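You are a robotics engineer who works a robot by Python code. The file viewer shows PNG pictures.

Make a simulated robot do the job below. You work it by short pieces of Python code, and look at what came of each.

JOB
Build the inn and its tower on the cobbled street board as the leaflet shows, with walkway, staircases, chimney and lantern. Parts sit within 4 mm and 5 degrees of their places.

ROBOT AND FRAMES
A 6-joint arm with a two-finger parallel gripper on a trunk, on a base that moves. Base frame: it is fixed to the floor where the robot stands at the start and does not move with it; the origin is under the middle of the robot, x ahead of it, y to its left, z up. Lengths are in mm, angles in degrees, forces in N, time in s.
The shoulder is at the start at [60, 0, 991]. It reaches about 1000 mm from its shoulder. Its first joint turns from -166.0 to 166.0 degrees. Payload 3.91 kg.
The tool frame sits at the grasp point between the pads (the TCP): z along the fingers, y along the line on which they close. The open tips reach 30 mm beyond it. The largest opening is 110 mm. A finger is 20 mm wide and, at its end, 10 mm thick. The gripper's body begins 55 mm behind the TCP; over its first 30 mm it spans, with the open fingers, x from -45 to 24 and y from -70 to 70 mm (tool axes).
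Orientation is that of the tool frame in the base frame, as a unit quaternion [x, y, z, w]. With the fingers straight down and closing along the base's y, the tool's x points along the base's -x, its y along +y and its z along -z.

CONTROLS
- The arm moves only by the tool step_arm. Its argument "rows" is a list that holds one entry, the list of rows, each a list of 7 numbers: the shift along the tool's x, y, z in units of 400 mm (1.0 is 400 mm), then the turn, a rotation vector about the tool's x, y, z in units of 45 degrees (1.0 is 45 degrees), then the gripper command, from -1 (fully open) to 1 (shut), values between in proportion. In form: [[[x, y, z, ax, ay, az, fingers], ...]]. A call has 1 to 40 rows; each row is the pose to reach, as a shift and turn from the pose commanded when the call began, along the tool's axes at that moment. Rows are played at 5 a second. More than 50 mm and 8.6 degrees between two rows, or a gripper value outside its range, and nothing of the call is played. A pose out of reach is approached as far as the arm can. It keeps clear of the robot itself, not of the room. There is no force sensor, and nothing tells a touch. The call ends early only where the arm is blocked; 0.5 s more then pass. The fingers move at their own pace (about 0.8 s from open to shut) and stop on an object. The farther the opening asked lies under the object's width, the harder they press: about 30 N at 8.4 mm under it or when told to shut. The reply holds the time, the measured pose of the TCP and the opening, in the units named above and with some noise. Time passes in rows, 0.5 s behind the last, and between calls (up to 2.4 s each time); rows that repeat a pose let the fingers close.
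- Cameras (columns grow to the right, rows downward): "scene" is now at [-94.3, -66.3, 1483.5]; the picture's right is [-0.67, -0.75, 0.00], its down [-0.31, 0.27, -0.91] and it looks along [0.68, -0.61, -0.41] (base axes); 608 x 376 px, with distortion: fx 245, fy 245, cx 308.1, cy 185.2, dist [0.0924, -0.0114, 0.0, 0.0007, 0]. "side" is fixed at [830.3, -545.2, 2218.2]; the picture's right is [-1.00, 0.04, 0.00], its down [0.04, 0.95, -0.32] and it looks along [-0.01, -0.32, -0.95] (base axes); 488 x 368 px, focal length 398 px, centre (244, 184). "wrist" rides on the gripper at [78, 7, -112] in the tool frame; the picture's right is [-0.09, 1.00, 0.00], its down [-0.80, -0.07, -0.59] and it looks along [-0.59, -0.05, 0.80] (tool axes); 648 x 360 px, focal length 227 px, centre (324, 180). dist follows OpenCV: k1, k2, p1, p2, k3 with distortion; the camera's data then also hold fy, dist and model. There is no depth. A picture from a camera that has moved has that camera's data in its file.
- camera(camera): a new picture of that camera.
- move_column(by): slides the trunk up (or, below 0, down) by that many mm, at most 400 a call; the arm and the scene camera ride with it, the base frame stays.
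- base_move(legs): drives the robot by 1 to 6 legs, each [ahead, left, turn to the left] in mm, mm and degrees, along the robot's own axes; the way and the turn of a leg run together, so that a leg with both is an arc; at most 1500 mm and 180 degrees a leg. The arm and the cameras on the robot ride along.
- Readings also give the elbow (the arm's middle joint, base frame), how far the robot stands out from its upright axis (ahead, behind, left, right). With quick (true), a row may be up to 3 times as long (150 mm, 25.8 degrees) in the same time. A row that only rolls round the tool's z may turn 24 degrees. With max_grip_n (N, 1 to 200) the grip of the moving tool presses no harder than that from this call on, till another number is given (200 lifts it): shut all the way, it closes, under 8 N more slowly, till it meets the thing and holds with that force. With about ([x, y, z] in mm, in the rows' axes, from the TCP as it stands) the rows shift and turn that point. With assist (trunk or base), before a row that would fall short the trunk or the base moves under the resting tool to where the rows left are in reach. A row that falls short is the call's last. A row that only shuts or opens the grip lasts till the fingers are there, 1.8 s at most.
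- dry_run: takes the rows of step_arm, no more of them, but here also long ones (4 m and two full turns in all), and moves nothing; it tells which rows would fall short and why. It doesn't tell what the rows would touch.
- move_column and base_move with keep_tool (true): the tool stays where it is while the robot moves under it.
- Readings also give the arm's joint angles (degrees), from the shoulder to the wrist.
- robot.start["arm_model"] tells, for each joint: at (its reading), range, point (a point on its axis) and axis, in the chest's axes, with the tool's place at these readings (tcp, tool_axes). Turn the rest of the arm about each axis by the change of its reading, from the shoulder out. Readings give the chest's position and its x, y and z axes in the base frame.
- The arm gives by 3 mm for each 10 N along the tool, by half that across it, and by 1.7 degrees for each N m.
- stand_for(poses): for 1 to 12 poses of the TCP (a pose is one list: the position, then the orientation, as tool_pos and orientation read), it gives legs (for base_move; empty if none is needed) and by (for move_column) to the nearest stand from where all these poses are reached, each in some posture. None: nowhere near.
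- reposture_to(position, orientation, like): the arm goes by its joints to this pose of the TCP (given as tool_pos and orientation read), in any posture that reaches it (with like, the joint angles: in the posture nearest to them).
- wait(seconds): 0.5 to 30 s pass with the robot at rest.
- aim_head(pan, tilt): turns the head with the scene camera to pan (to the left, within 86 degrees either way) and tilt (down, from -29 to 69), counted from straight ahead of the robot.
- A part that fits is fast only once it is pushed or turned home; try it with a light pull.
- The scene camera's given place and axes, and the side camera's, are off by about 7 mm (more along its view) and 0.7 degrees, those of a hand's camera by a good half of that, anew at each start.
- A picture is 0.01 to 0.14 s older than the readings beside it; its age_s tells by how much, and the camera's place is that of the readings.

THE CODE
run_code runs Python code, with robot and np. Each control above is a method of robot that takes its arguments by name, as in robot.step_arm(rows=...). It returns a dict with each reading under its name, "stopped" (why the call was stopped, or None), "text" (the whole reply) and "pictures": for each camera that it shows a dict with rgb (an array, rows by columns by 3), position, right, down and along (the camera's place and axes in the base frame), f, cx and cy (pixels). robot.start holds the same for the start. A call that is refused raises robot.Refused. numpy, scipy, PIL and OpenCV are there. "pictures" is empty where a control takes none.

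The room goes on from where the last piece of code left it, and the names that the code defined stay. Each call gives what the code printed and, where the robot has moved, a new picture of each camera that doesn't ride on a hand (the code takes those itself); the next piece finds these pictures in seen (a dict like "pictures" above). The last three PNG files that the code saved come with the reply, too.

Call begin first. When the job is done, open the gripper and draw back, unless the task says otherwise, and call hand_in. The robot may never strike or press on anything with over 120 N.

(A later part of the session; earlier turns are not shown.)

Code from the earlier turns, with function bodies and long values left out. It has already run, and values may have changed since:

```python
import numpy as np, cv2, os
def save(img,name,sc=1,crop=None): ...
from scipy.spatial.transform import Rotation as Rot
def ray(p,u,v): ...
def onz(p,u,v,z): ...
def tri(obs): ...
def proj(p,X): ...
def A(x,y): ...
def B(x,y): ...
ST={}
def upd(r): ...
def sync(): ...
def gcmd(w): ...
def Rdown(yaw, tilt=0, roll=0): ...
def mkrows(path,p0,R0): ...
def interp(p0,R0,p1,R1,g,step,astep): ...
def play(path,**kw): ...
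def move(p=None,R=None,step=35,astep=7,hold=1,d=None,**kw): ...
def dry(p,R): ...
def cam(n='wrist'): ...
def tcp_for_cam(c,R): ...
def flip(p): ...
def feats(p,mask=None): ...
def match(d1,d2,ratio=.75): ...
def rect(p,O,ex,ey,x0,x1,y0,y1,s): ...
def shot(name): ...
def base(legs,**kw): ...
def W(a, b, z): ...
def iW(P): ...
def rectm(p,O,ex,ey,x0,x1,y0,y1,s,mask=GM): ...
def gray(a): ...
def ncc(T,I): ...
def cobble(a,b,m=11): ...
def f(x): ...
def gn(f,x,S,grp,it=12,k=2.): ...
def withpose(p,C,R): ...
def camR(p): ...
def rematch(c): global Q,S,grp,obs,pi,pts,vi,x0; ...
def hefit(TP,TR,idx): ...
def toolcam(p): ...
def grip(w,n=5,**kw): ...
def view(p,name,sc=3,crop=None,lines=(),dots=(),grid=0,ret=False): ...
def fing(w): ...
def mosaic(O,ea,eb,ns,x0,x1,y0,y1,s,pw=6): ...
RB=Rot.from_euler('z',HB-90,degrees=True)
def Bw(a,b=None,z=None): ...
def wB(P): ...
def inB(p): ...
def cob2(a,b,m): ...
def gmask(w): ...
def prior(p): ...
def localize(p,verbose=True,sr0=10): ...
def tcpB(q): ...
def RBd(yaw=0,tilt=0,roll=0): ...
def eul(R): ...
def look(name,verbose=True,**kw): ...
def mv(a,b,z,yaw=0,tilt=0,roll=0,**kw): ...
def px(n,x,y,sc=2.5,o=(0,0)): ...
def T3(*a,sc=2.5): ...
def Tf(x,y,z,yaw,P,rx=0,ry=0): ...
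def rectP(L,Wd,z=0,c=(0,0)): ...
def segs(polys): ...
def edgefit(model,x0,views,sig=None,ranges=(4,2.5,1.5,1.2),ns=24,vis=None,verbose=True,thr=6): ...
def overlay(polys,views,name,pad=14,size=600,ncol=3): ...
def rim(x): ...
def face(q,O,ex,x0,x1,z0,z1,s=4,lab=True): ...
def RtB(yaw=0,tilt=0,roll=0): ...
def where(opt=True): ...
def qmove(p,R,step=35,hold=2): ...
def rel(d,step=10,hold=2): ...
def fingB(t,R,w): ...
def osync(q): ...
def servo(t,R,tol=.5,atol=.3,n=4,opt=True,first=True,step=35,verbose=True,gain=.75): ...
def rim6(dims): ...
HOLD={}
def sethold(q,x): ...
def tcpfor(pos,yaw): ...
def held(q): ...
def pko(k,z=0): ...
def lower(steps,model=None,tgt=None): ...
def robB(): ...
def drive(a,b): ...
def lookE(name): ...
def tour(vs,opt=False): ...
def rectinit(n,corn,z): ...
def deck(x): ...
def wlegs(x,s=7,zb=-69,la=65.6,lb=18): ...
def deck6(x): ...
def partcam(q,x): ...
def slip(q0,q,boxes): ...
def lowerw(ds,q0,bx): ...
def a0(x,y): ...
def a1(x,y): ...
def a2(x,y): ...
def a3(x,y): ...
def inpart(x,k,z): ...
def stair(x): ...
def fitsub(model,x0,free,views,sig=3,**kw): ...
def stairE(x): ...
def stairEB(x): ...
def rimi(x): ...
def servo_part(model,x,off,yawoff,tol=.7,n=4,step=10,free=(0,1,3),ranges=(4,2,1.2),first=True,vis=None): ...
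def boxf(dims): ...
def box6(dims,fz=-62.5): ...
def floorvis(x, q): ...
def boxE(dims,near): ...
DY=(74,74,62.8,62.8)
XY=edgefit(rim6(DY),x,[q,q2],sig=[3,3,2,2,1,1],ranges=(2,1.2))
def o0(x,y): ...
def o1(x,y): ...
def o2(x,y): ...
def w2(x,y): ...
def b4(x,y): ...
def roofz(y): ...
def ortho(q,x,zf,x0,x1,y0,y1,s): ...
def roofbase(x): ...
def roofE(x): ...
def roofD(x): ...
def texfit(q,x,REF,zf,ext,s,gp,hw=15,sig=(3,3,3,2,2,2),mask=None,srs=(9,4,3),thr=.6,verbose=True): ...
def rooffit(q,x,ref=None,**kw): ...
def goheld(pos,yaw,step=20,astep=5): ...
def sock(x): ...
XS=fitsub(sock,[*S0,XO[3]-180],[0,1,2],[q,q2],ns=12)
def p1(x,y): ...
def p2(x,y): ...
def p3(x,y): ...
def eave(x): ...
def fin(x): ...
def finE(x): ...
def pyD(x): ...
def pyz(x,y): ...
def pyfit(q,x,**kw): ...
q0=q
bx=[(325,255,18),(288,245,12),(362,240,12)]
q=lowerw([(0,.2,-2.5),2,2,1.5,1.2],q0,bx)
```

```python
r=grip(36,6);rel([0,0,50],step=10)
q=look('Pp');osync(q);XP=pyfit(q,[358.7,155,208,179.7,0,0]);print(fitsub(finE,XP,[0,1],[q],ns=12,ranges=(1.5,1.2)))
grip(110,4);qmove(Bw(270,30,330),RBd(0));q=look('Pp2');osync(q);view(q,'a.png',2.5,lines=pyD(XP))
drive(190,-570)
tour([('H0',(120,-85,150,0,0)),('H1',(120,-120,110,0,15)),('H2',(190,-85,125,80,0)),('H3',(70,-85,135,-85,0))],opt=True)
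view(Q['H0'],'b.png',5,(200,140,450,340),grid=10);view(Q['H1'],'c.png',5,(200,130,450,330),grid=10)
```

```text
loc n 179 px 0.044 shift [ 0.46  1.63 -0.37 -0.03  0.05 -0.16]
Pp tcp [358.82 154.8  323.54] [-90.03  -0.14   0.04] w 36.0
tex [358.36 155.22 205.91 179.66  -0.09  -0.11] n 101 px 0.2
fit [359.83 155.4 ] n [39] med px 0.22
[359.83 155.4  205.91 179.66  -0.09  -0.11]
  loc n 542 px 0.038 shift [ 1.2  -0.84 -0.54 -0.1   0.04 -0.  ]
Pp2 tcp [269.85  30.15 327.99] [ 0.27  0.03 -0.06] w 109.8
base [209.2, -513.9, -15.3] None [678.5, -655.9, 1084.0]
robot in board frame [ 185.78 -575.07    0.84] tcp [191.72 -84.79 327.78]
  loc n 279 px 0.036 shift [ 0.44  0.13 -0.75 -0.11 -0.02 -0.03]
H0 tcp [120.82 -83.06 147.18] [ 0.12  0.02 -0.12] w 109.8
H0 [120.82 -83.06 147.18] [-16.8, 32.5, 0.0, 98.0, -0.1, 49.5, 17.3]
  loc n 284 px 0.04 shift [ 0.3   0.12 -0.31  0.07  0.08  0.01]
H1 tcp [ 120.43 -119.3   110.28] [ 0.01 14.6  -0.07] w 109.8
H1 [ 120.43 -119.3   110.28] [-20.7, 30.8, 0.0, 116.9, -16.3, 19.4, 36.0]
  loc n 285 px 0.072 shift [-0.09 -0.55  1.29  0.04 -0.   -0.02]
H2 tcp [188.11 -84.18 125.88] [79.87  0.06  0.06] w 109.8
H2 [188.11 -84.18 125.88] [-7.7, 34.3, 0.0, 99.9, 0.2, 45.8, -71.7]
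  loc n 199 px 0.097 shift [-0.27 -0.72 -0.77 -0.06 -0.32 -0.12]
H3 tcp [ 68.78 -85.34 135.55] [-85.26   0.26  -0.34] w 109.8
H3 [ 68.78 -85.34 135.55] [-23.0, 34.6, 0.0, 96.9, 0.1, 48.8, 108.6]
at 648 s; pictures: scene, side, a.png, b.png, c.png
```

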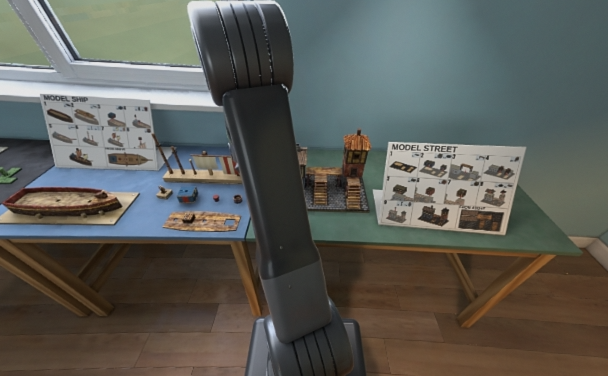

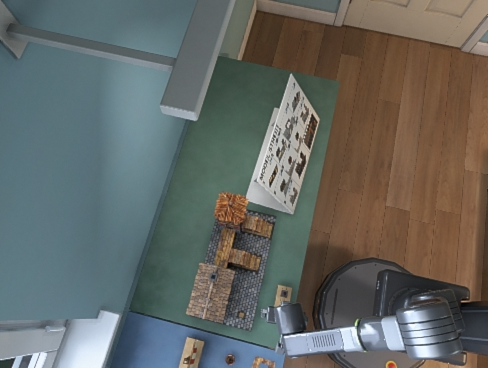

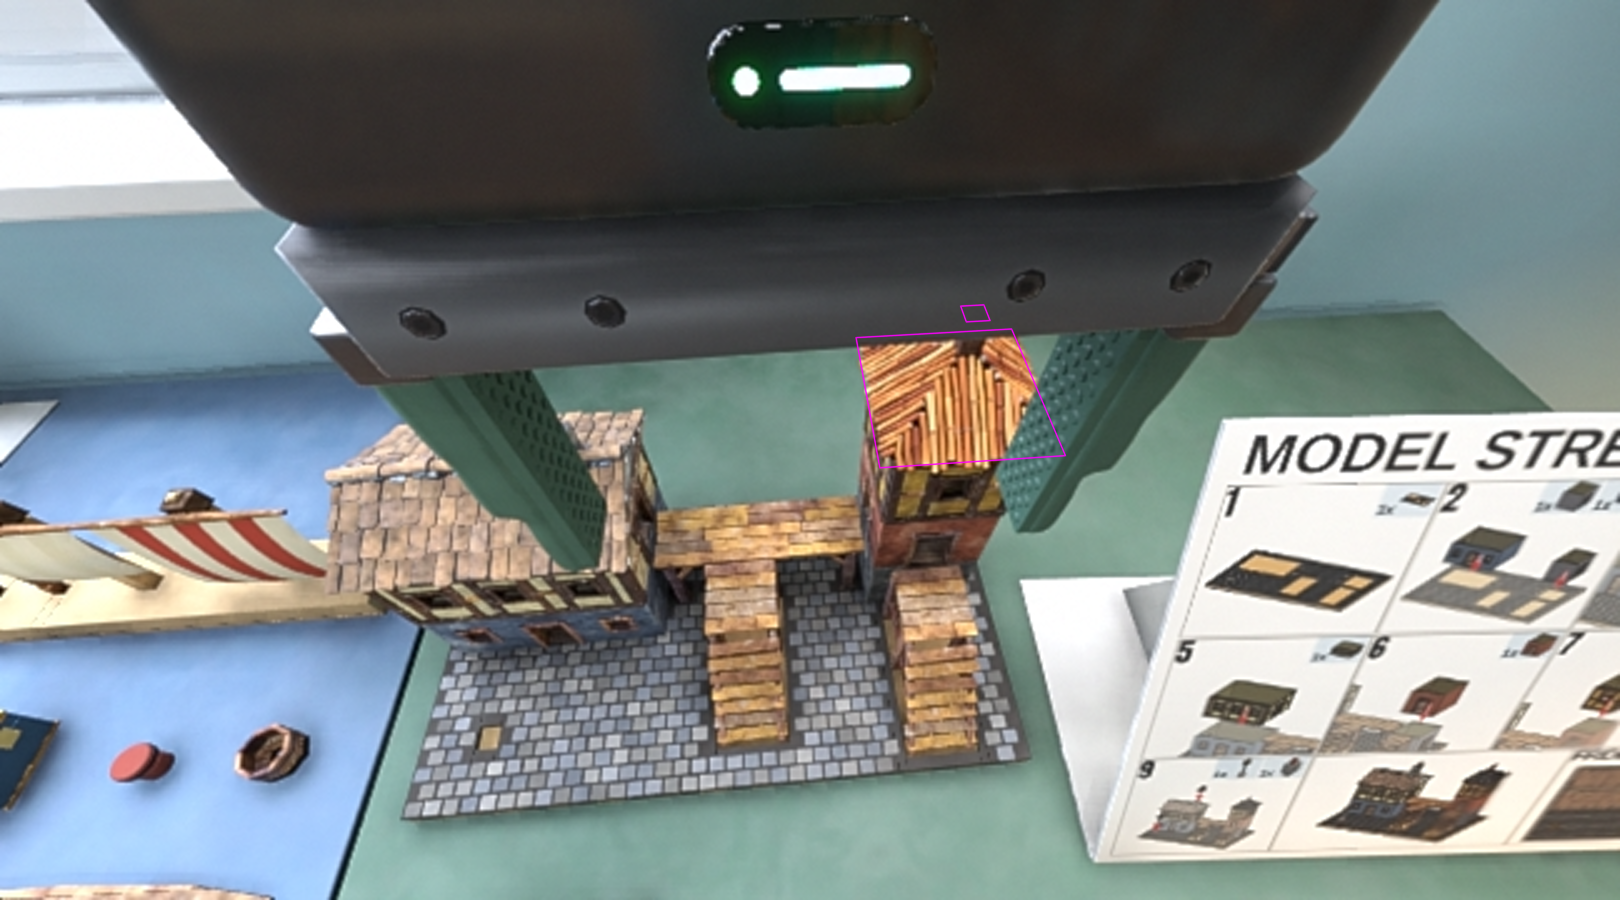

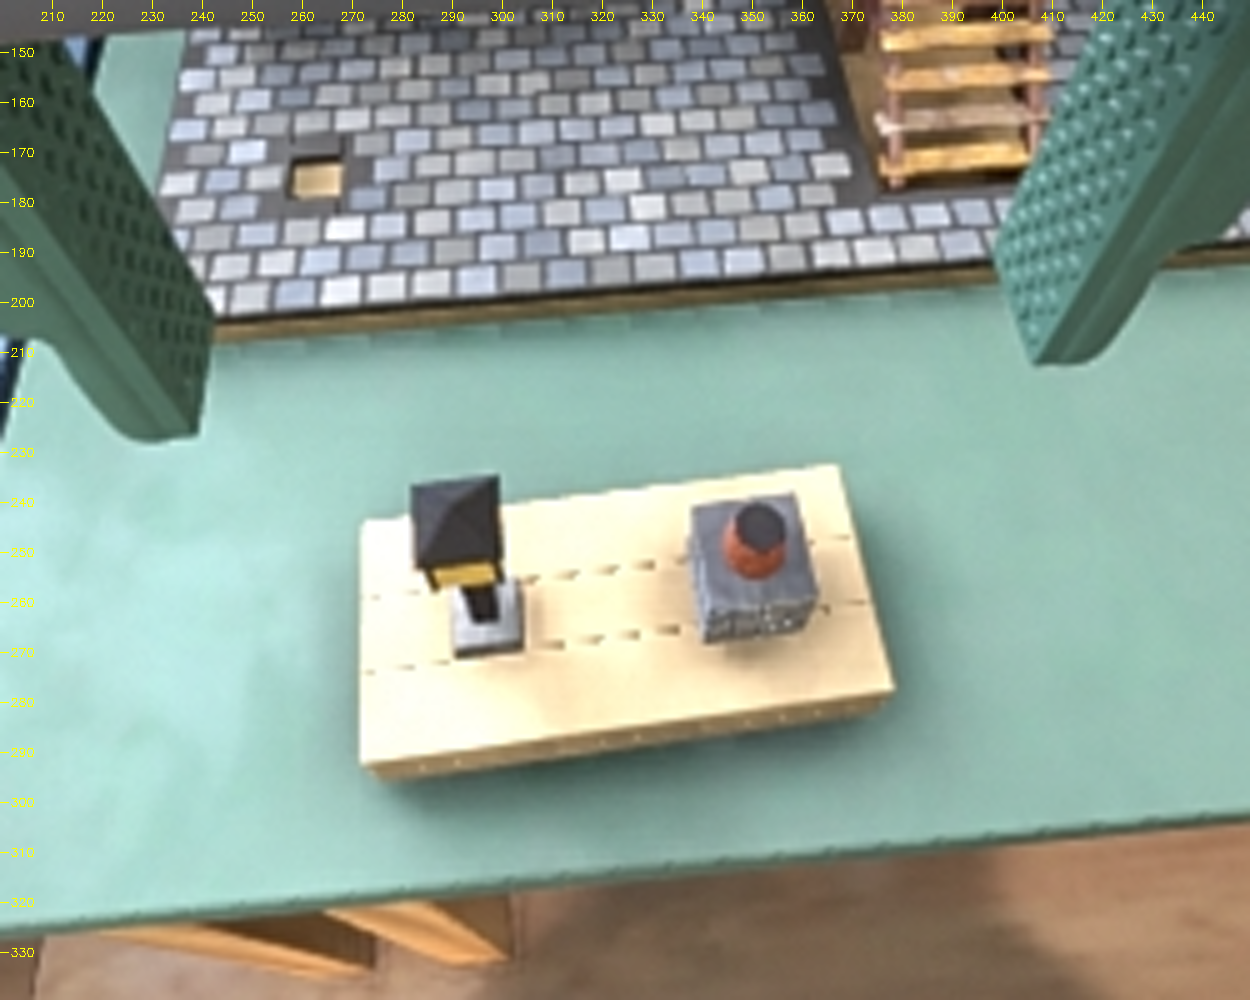

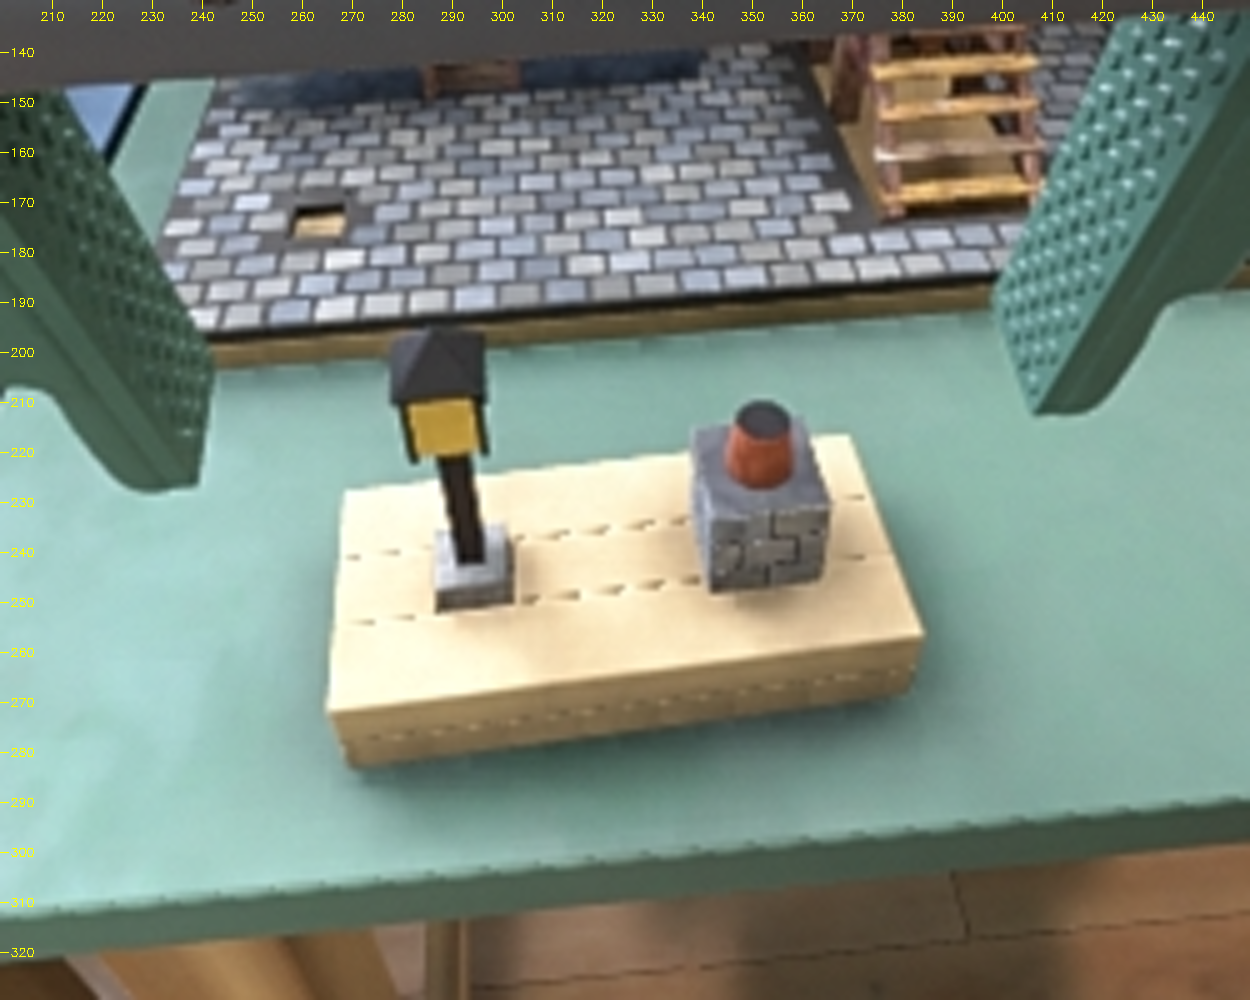

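```python
def h0(x,y):return('H0',x,y,5,(200,140))
def h1(x,y):return('H1',x,y,5,(200,130))
print('holder');T3(h0(362,765),h1(329,711));T3(h0(893,688),h1(924,632));T3(h0(837,464),h1(850,434));T3(h0(362,520),h1(343,491))
print('chim');C1=T3(h0(701,612),h1(700,517));C2=T3(h0(817,596),h1(831,502));C3=T3(h0(692,505),h1(692,430));T3(h0(703,643),h1(708,593));T3(h0(760,526),h1(763,420))
print('lant');T3(h0(418,568),h1(391,403));T3(h0(504,557),h1(487,392));T3(h0(411,485),h1(393,334));T3(h0(459,512),h1(440,329));T3(h0(433,590),h1(413,463));T3(h0(454,650),h1(435,592));T3(h0(523,643),h1(514,584));T3(h0(455,659),h1(437,613))
save(np.hstack([view(Q[n],None,5,(240,130,420,330),grid=10,ret=True) for n in('H2','H3')]),'a.png')
```

```text
holder
[  66.79 -112.88    7.24] [0.1, 0.1]
[ 175.98 -107.73    6.83] [0.2, 0.2]
[174.4  -57.65   5.84] [0.1, 0.1]
[ 63.66 -61.21   4.97] [0.1, 0.1]
chim
[135.59 -95.89  31.16] [0.2, 0.2]
[159.2  -94.74  30.79] [0.2, 0.2]
[136.92 -73.57  29.28] [0.0, 0.0]
[137.55 -95.31   6.73] [0.1, 0.1]
[148.37 -83.77  41.91] [0.0, 0.0]
lant
[ 85.54 -94.11  64.59] [0.2, 0.2]
[100.51 -93.54  64.78] [0.1, 0.1]
[ 84.71 -79.88  66.4 ] [0.2, 0.2]
[ 94.08 -88.96  75.01] [0.1, 0.1]
[ 86.24 -92.66  48.18] [0.2, 0.2]
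[ 85.6  -93.76  12.52] [0.0, 0.0]
[100.21 -93.64  12.71] [0.3, 0.3]
[ 85.04 -93.72   5.63] [0.1, 0.1]
at 648 s; pictures: a.png
```

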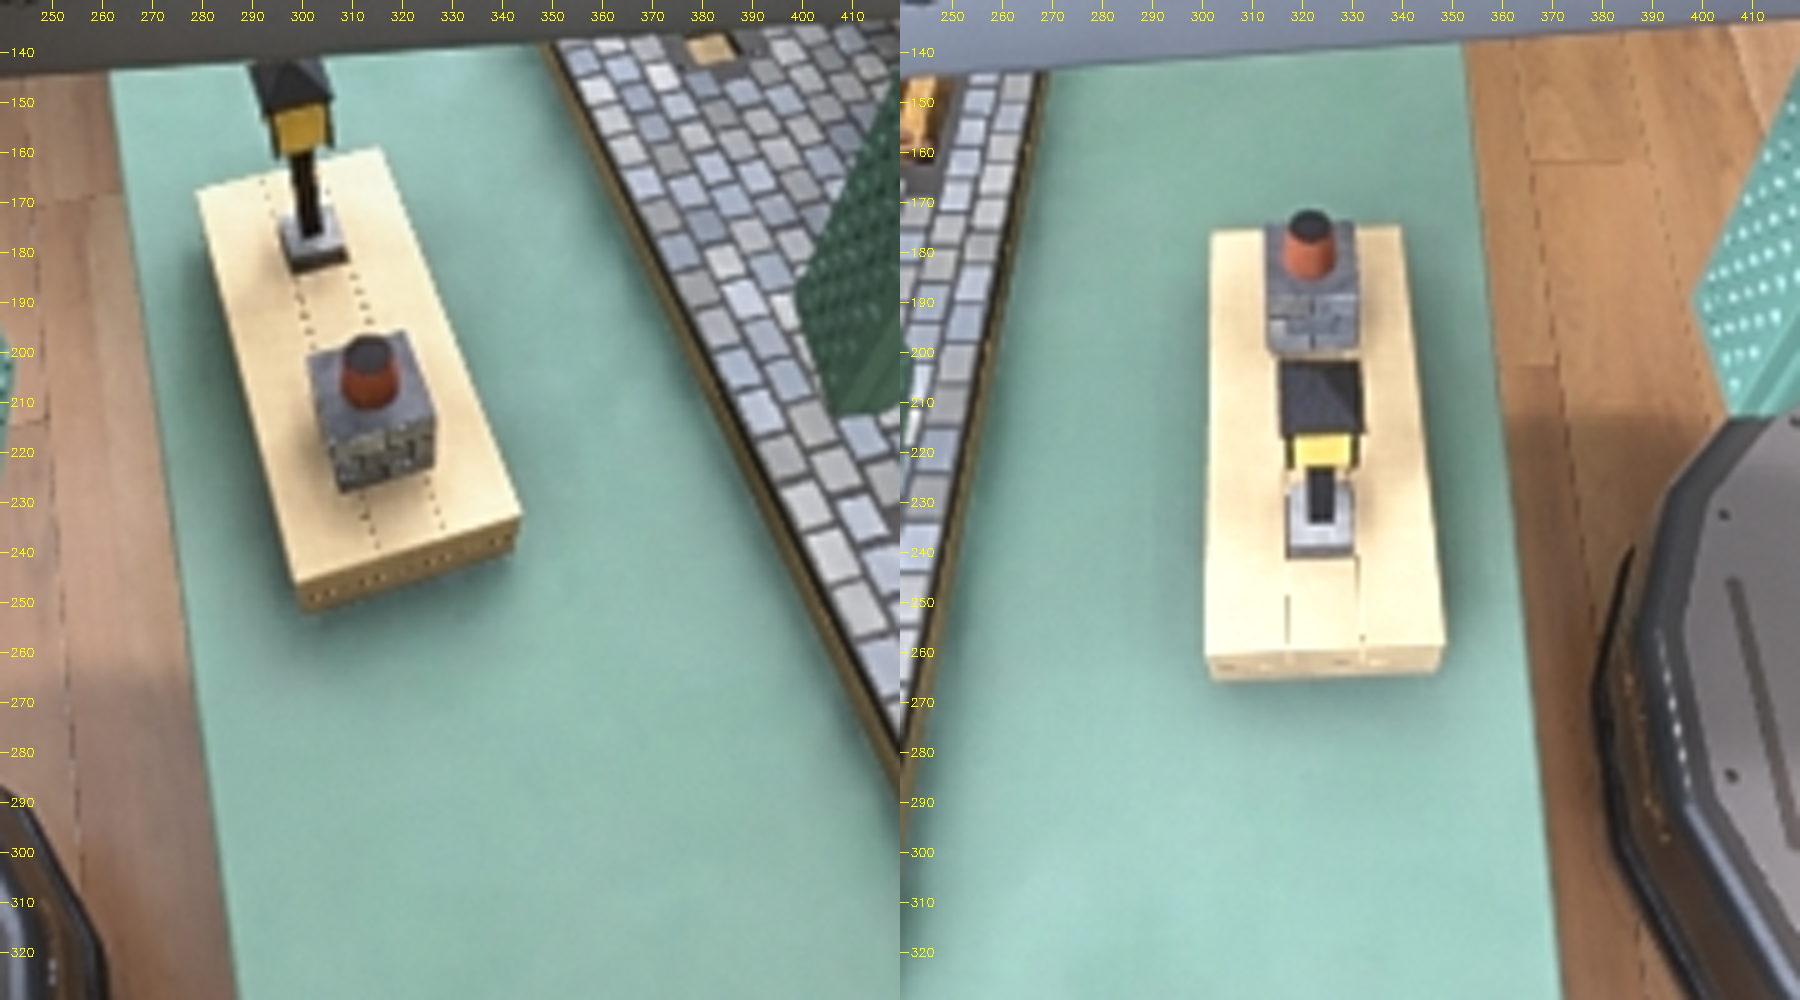

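```python
vs=[Q[n] for n in('H0','H1','H2','H3')]
def sq(x):return [Tf(*x[:4],rectP(x[4],x[4]))]
def near3(q,x):
    # hide the edge that faces away from the camera
    d=Rot.from_euler('z',-x[3],degrees=True).apply(q['position']-x[:3]);n_=np.array([[0,-1],[1,0],[0,1],[-1,0]])@d[:2]/np.linalg.norm(d[:2]);return n_>-.6
xc=edgefit(sq,[148,-84,30,2.4,22.5],vs,ranges=(2,1.5,1.2),ns=14,vis=lambda x,q:near3(q,x))
xlb=edgefit(sq,[92.8,-86.7,12.5,2.4,14],vs,ranges=(1.5,1.2),ns=10,vis=lambda x,q:near3(q,x))
xlr=edgefit(sq,[92.8,-86.7,65,2.4,15],vs,ranges=(1.5,1.2),ns=10)
xh_=edgefit(deck,[120.2,-84.9,6.2,2.2,110,51],vs,ranges=(2,1.5,1.2))
overlay(sq(xlb)+sq(xlr)+sq([*xlb[:2],xh_[2],*xlb[3:]]),vs,'a.png',size=480,ncol=4,pad=6)
overlay(sq(xc)+sq([*xc[:2],xh_[2],*xc[3:]]),vs,'b.png',size=480,ncol=4,pad=8)
```

```text
fit [148.46 -84.28  29.27   2.8   21.89] n [41, 38, 32, 41] med px 0.21
fit [ 92.24 -85.93  13.94   4.37  15.64] n [22, 26, 28, 29] med px 0.27
fit [ 92.15 -86.17  63.68   2.69  15.61] n [40, 35, 8, 40] med px 0.16
fit [119.83 -84.96   6.09   2.29 110.39  50.3 ] n [93, 93, 92, 83] med px 0.1
H0 origin [275 228] scale 9.5
H1 origin [271 189] scale 6.5
H2 origin [282 134] scale 8.0
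H3 origin [308 194] scale 9.0
H0 origin [329 230] scale 10.0
H1 origin [329 205] scale 9.0
H2 origin [292 188] scale 9.5
H3 origin [304 165] scale 11.0
at 648 s; pictures: a.png, b.png
```

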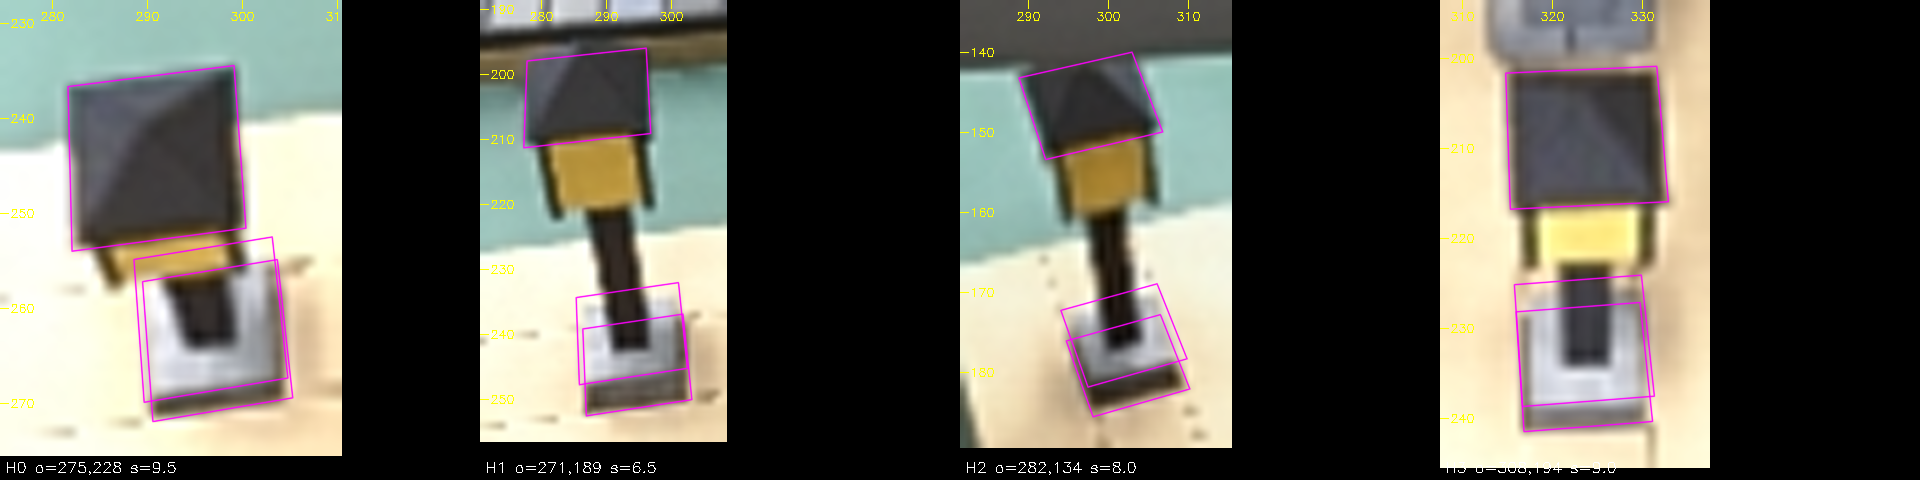

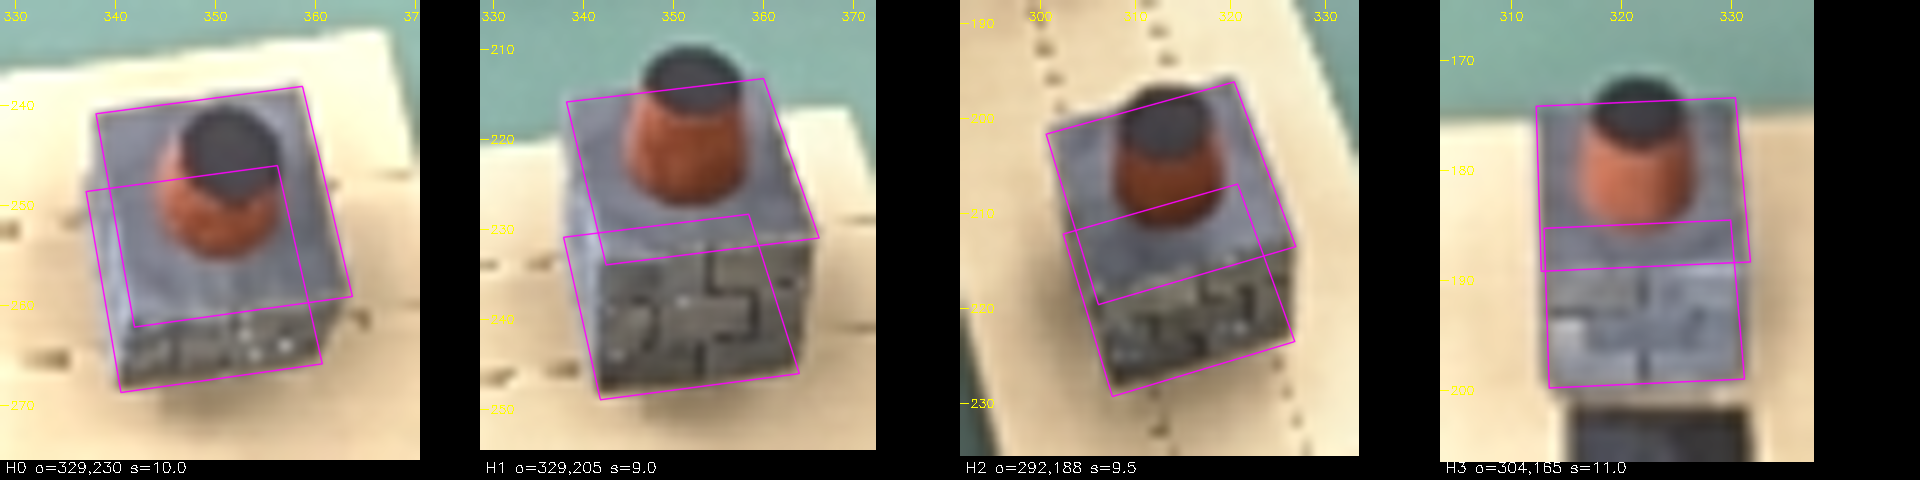

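```python
def chE(x):
    T=lambda P:Tf(*x[:4],P,x[4],x[5]);return [T(rectP(22,22))]
def chD(x):
    T=lambda P:Tf(*x[:4],P,x[4],x[5]);return [T(rectP(22,22)),T(rectP(22,22,-22))]
xch=np.array([148.3,-84.3,29.7,2.5,0,0])
osync(Q['H3']);qmove(Bw(110,-85,150),RBd(0));grip(42,5);qmove(Bw(148.3,-84.3,140),RBd(92.5))
q=servo([148.3,-84.3,85],RtB(92.5),tol=.8,n=2,step=12)
x=fitsub(chE,xch,[0,1],[q],ranges=(2,1.2),ns=14);a=view(q,None,5,(250,130,410,290),lines=chD(x),ret=True)
q=servo([x[0],x[1],43],RtB(92.5),tol=.7,n=3,step=7);Q['Cpre']=q
x=fitsub(chE,x,[0,1],[q],ranges=(2,1.2),ns=14);sethold(q,x);b=view(q,None,5,(250,130,410,290),lines=chD(x),ret=True);save(np.hstack([a,b]),'a.png')
```

```text
servo0 e [-2.49 -0.61 -0.51] [-0.26 -0.25 -0.02] opt
  servo2 e [0.38 0.72 0.61] [-0.26  0.31  0.  ] opt
fit [147.94 -84.17] n [56] med px 0.18
  servo0 e [1.47 0.68 0.1 ] [ 0.48 -0.21 -0.04] opt
  servo2 e [-0.5   0.08 -0.33] [-0.01 -0.23 -0.04] opt
fit [147.87 -84.09] n [52] med px 0.18
hold [-0.5  -0.18 13.63] [179.98   0.23   0.04]
at 664 s; pictures: scene, side, a.png
```

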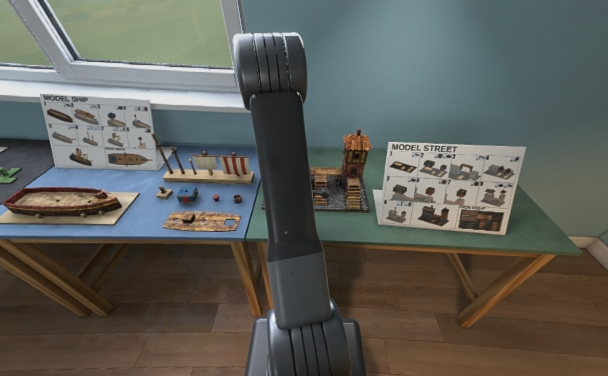

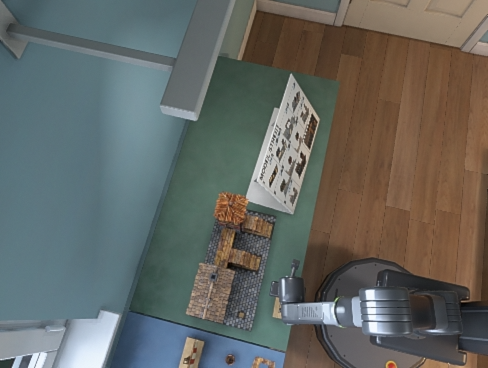

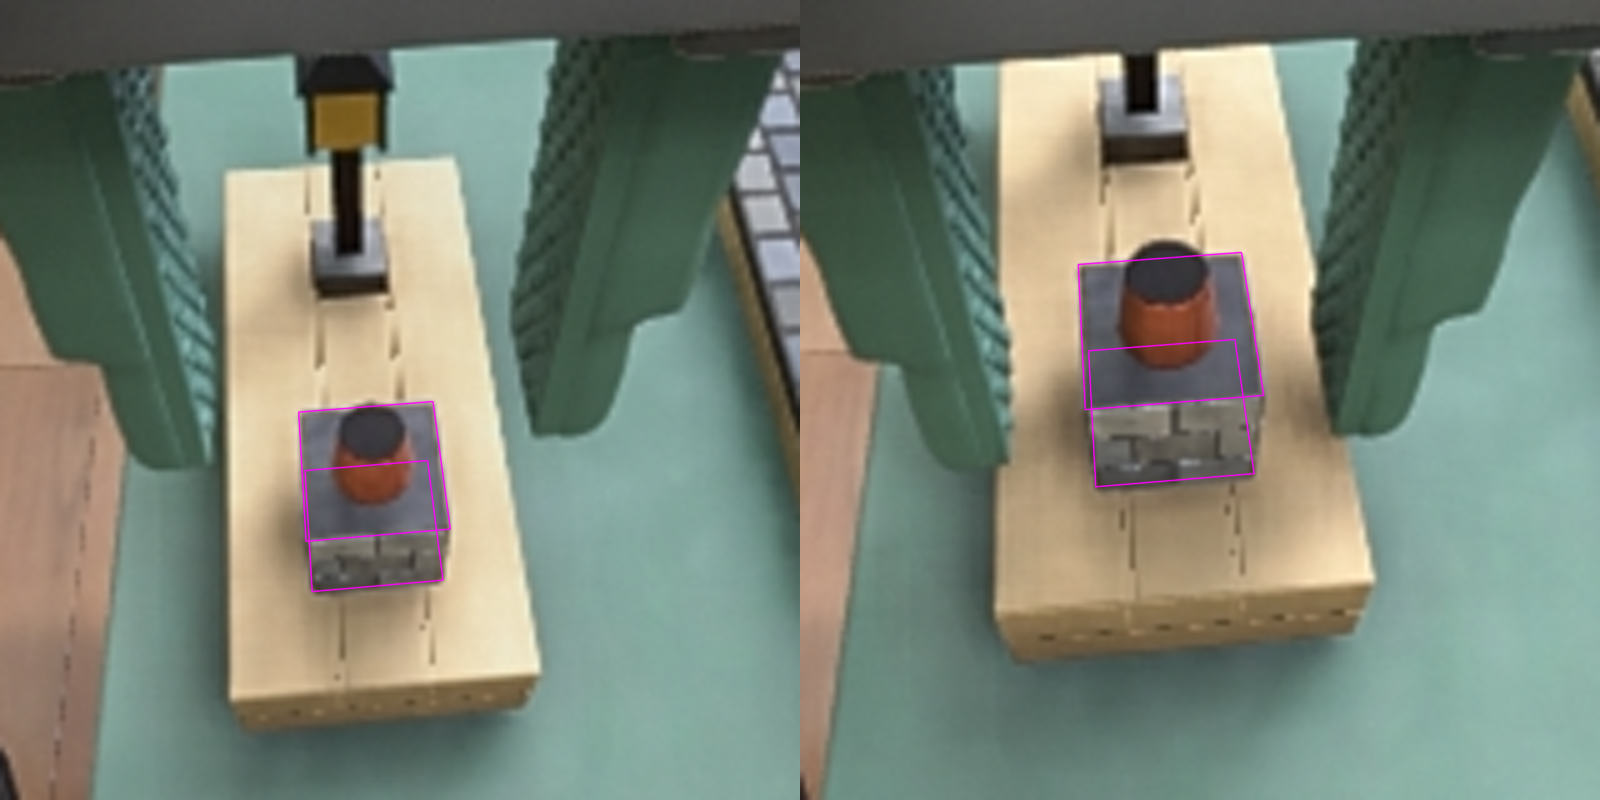

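```python
r=grip(0,7,max_grip_n=15);print(r['gripper_width'])
rel([0,0,8],step=2);q=where();a=view(q,None,4,(250,130,410,320),lines=deck(xh_),ret=True)
rel([0,0,32],step=4);q=where();Q['Ch']=q
x=fitsub(chE,held(q),[0,1,3],[q],ranges=(2,1.2),ns=14);sethold(q,x)
b=view(q,None,4,(250,130,410,320),lines=chD(x)+deck(xh_),ret=True)
osync(q);rel([35,0,25],step=10);q=where();Q['Ch2']=q;c_=view(q,None,4,(250,130,410,320),lines=chD(held(q))+deck(xh_),ret=True)
save(np.hstack([a,b,c_]),'a.png')
```

```text
20.9
fit [147.93 -84.13   2.08] n [19] med px 0.2
hold [-0.64 -0.2  13.63] [179.98   0.23   0.45]
at 671 s; pictures: scene, side, a.png
```

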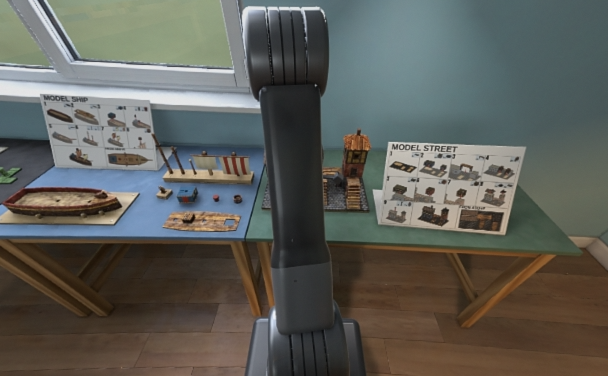

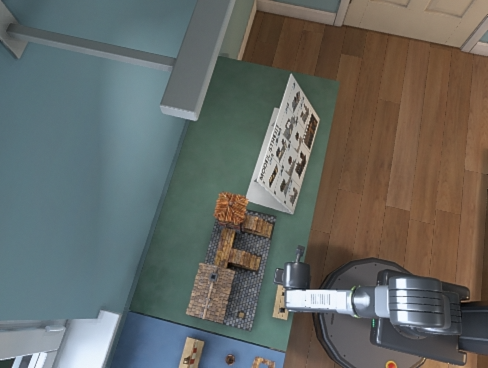

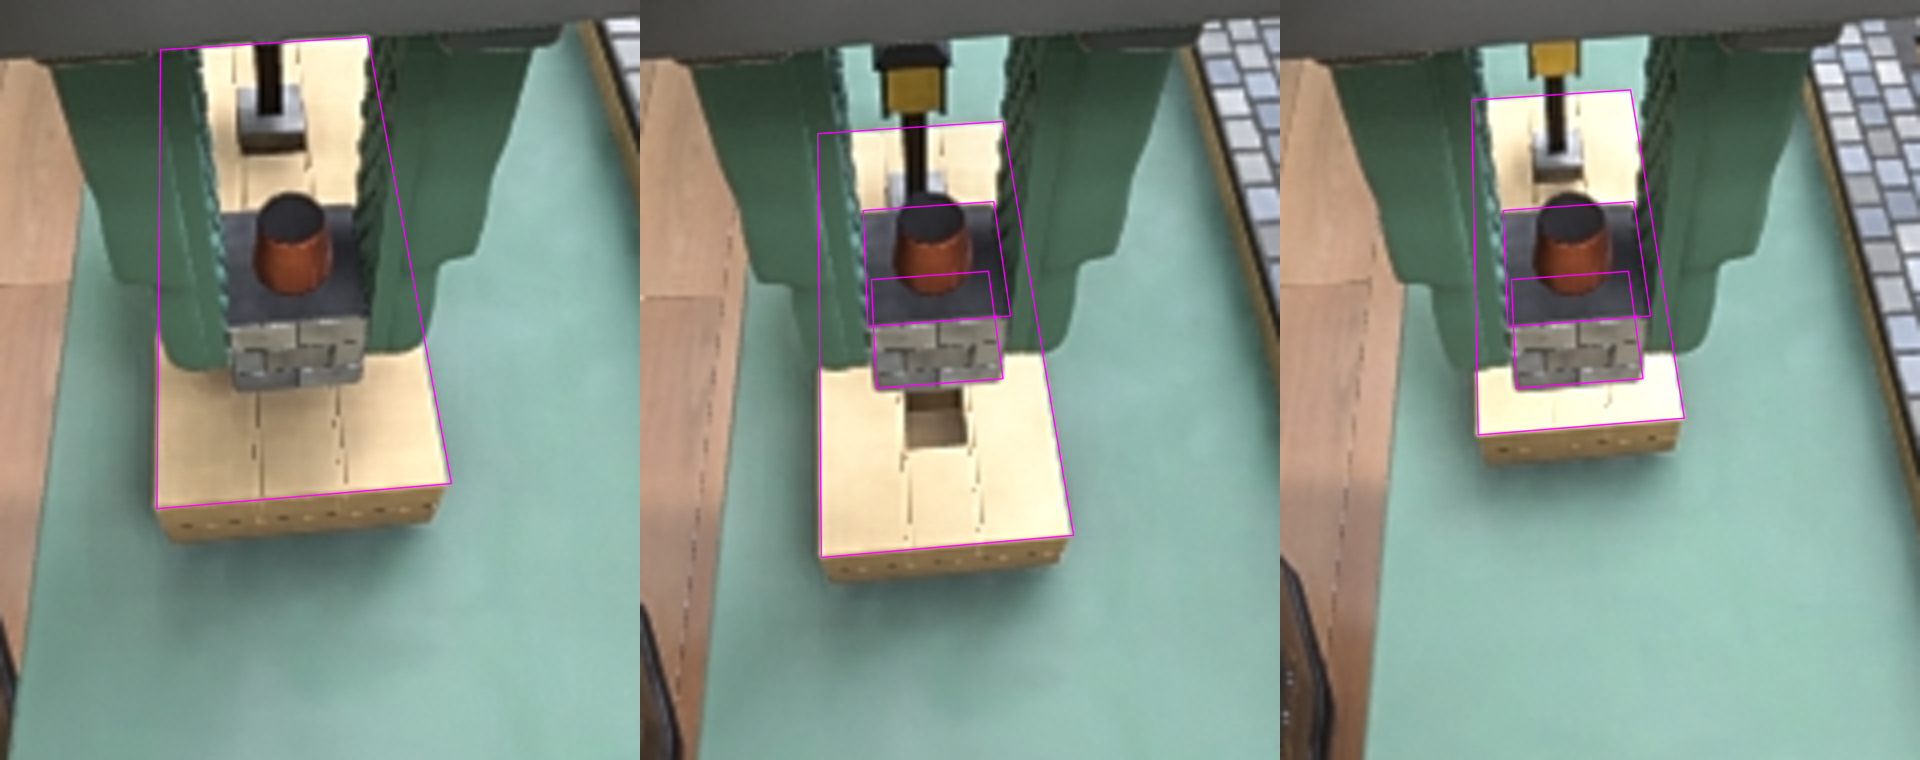

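```python
import inspect
q=look('c0')
print(held(q))
view(q,'a.png',2)
p=cam('scene');view(p,'b.png',2)
p=cam('side');view(p,'c.png',2)
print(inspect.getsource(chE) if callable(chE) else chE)
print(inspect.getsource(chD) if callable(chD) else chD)
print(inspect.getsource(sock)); print(XS)
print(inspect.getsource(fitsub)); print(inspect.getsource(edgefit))
```

```text
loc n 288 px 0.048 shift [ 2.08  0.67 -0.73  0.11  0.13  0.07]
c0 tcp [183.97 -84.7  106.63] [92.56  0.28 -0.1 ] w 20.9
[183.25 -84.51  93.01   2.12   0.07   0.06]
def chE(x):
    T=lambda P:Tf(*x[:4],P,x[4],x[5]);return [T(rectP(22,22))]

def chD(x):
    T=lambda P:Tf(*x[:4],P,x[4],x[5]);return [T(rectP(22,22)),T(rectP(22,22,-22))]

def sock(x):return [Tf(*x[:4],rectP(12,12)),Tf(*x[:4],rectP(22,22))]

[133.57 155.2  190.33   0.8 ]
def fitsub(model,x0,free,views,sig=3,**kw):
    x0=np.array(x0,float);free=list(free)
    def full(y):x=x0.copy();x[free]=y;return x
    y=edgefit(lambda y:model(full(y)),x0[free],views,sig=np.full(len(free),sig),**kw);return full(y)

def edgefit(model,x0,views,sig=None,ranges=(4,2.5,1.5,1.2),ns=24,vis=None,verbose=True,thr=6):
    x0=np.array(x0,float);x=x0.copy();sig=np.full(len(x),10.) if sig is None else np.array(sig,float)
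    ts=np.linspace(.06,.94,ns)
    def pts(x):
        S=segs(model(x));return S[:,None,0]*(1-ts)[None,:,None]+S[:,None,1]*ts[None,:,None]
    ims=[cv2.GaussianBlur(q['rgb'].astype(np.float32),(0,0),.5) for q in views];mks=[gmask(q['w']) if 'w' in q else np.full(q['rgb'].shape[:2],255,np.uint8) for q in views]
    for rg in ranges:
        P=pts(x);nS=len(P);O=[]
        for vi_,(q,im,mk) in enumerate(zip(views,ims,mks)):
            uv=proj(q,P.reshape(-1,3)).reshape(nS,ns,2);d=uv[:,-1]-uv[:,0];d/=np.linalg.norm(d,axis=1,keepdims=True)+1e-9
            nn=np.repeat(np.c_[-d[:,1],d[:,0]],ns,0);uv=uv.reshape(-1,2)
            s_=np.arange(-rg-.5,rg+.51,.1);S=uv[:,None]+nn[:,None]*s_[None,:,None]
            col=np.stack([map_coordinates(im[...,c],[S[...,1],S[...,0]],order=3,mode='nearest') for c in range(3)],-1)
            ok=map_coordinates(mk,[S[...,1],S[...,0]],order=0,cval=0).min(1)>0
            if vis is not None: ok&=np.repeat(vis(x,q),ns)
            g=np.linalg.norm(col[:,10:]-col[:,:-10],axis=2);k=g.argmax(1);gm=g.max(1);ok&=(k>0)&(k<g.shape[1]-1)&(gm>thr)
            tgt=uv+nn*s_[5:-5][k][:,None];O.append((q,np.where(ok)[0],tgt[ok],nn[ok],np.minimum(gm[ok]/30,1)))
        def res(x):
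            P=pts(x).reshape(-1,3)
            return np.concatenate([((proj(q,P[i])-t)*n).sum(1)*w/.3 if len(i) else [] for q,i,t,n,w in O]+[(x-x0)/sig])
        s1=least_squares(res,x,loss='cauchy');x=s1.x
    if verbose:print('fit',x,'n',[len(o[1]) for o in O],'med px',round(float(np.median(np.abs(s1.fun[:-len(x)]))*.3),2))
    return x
at 671 s; pictures: a.png, b.png, c.png
```

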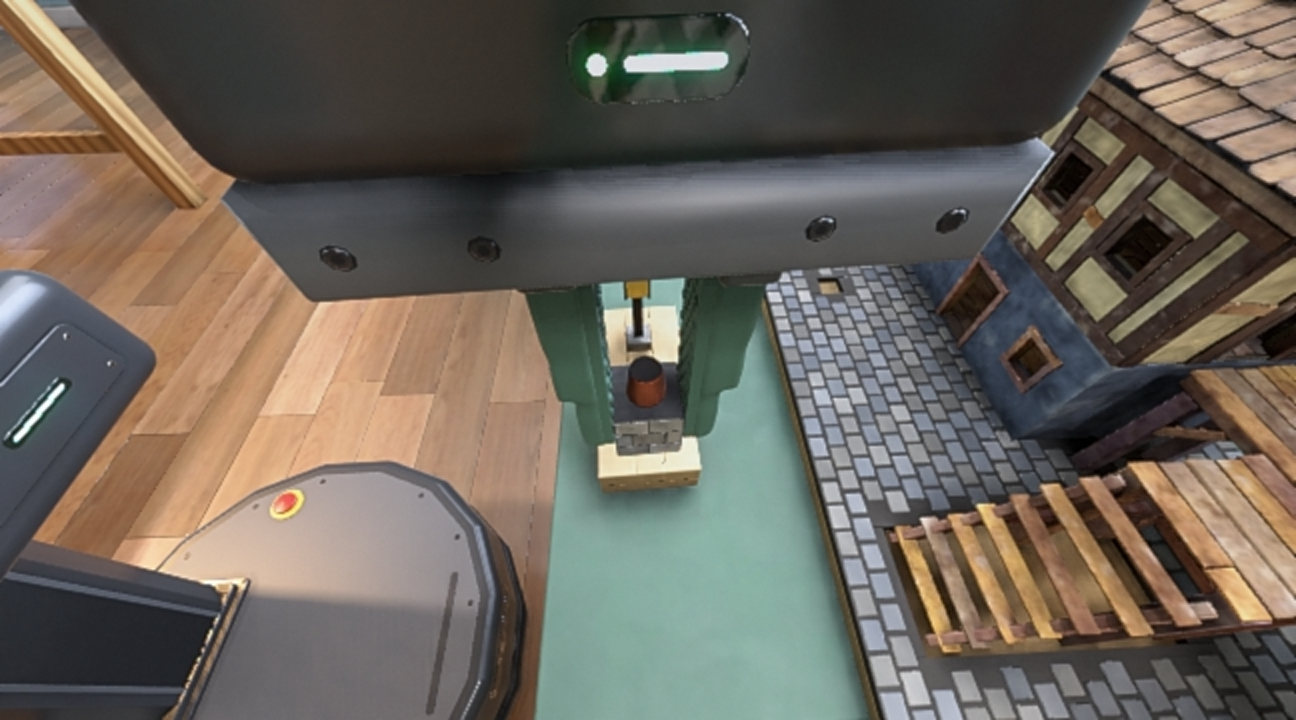

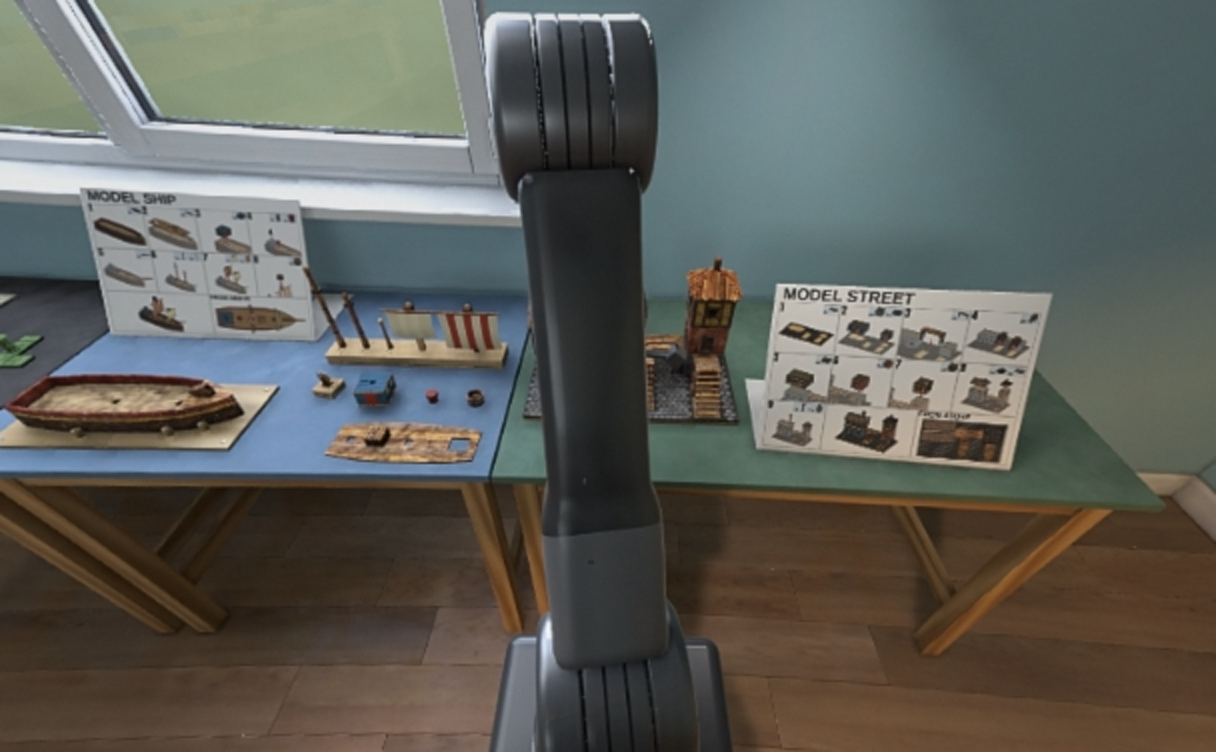

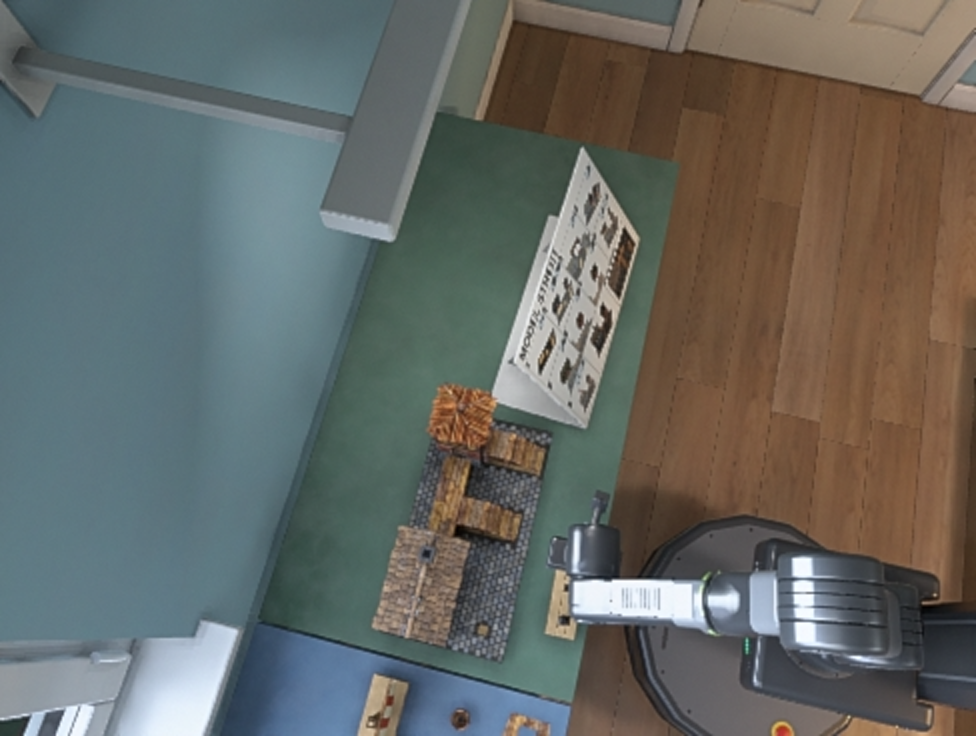

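```python
HOLD['t']=np.array([-0.6,-0.05,13.6]);HOLD['R']=Rot.from_euler('xyz',[180,0,0.15],degrees=True)
t,R=tcpfor([133.6,155.2,245],-89.3);print(t,eul(R))
print(dry(Bw(183,-84,290),ST['cR']))
print(dry(Bw(t),RB*R))
qmove(Bw(183,-84,290),ST['cR'],step=30)
qmove(Bw(134,0,295),RB*R,step=30)
q=look('c1');view(q,'a.png',2)
print(ST['r']['joint angles'])
print(dry(Bw(t),RB*R))
```

```text
[133.56 154.6  258.6 ] [ 0.85  0.   -0.  ]
every row is in reach
every row is in reach
  loc n 494 px 0.041 shift [-0.27  0.34  0.26  0.03  0.06 -0.12]
c1 tcp [133.     0.47 295.87] [ 0.96 -0.28 -0.21] w 20.9
[-12.7, 30.3, 0.0, 72.8, -0.1, 77.2, 12.3]
every row is in reach
at 676 s; pictures: scene, side, a.png
```

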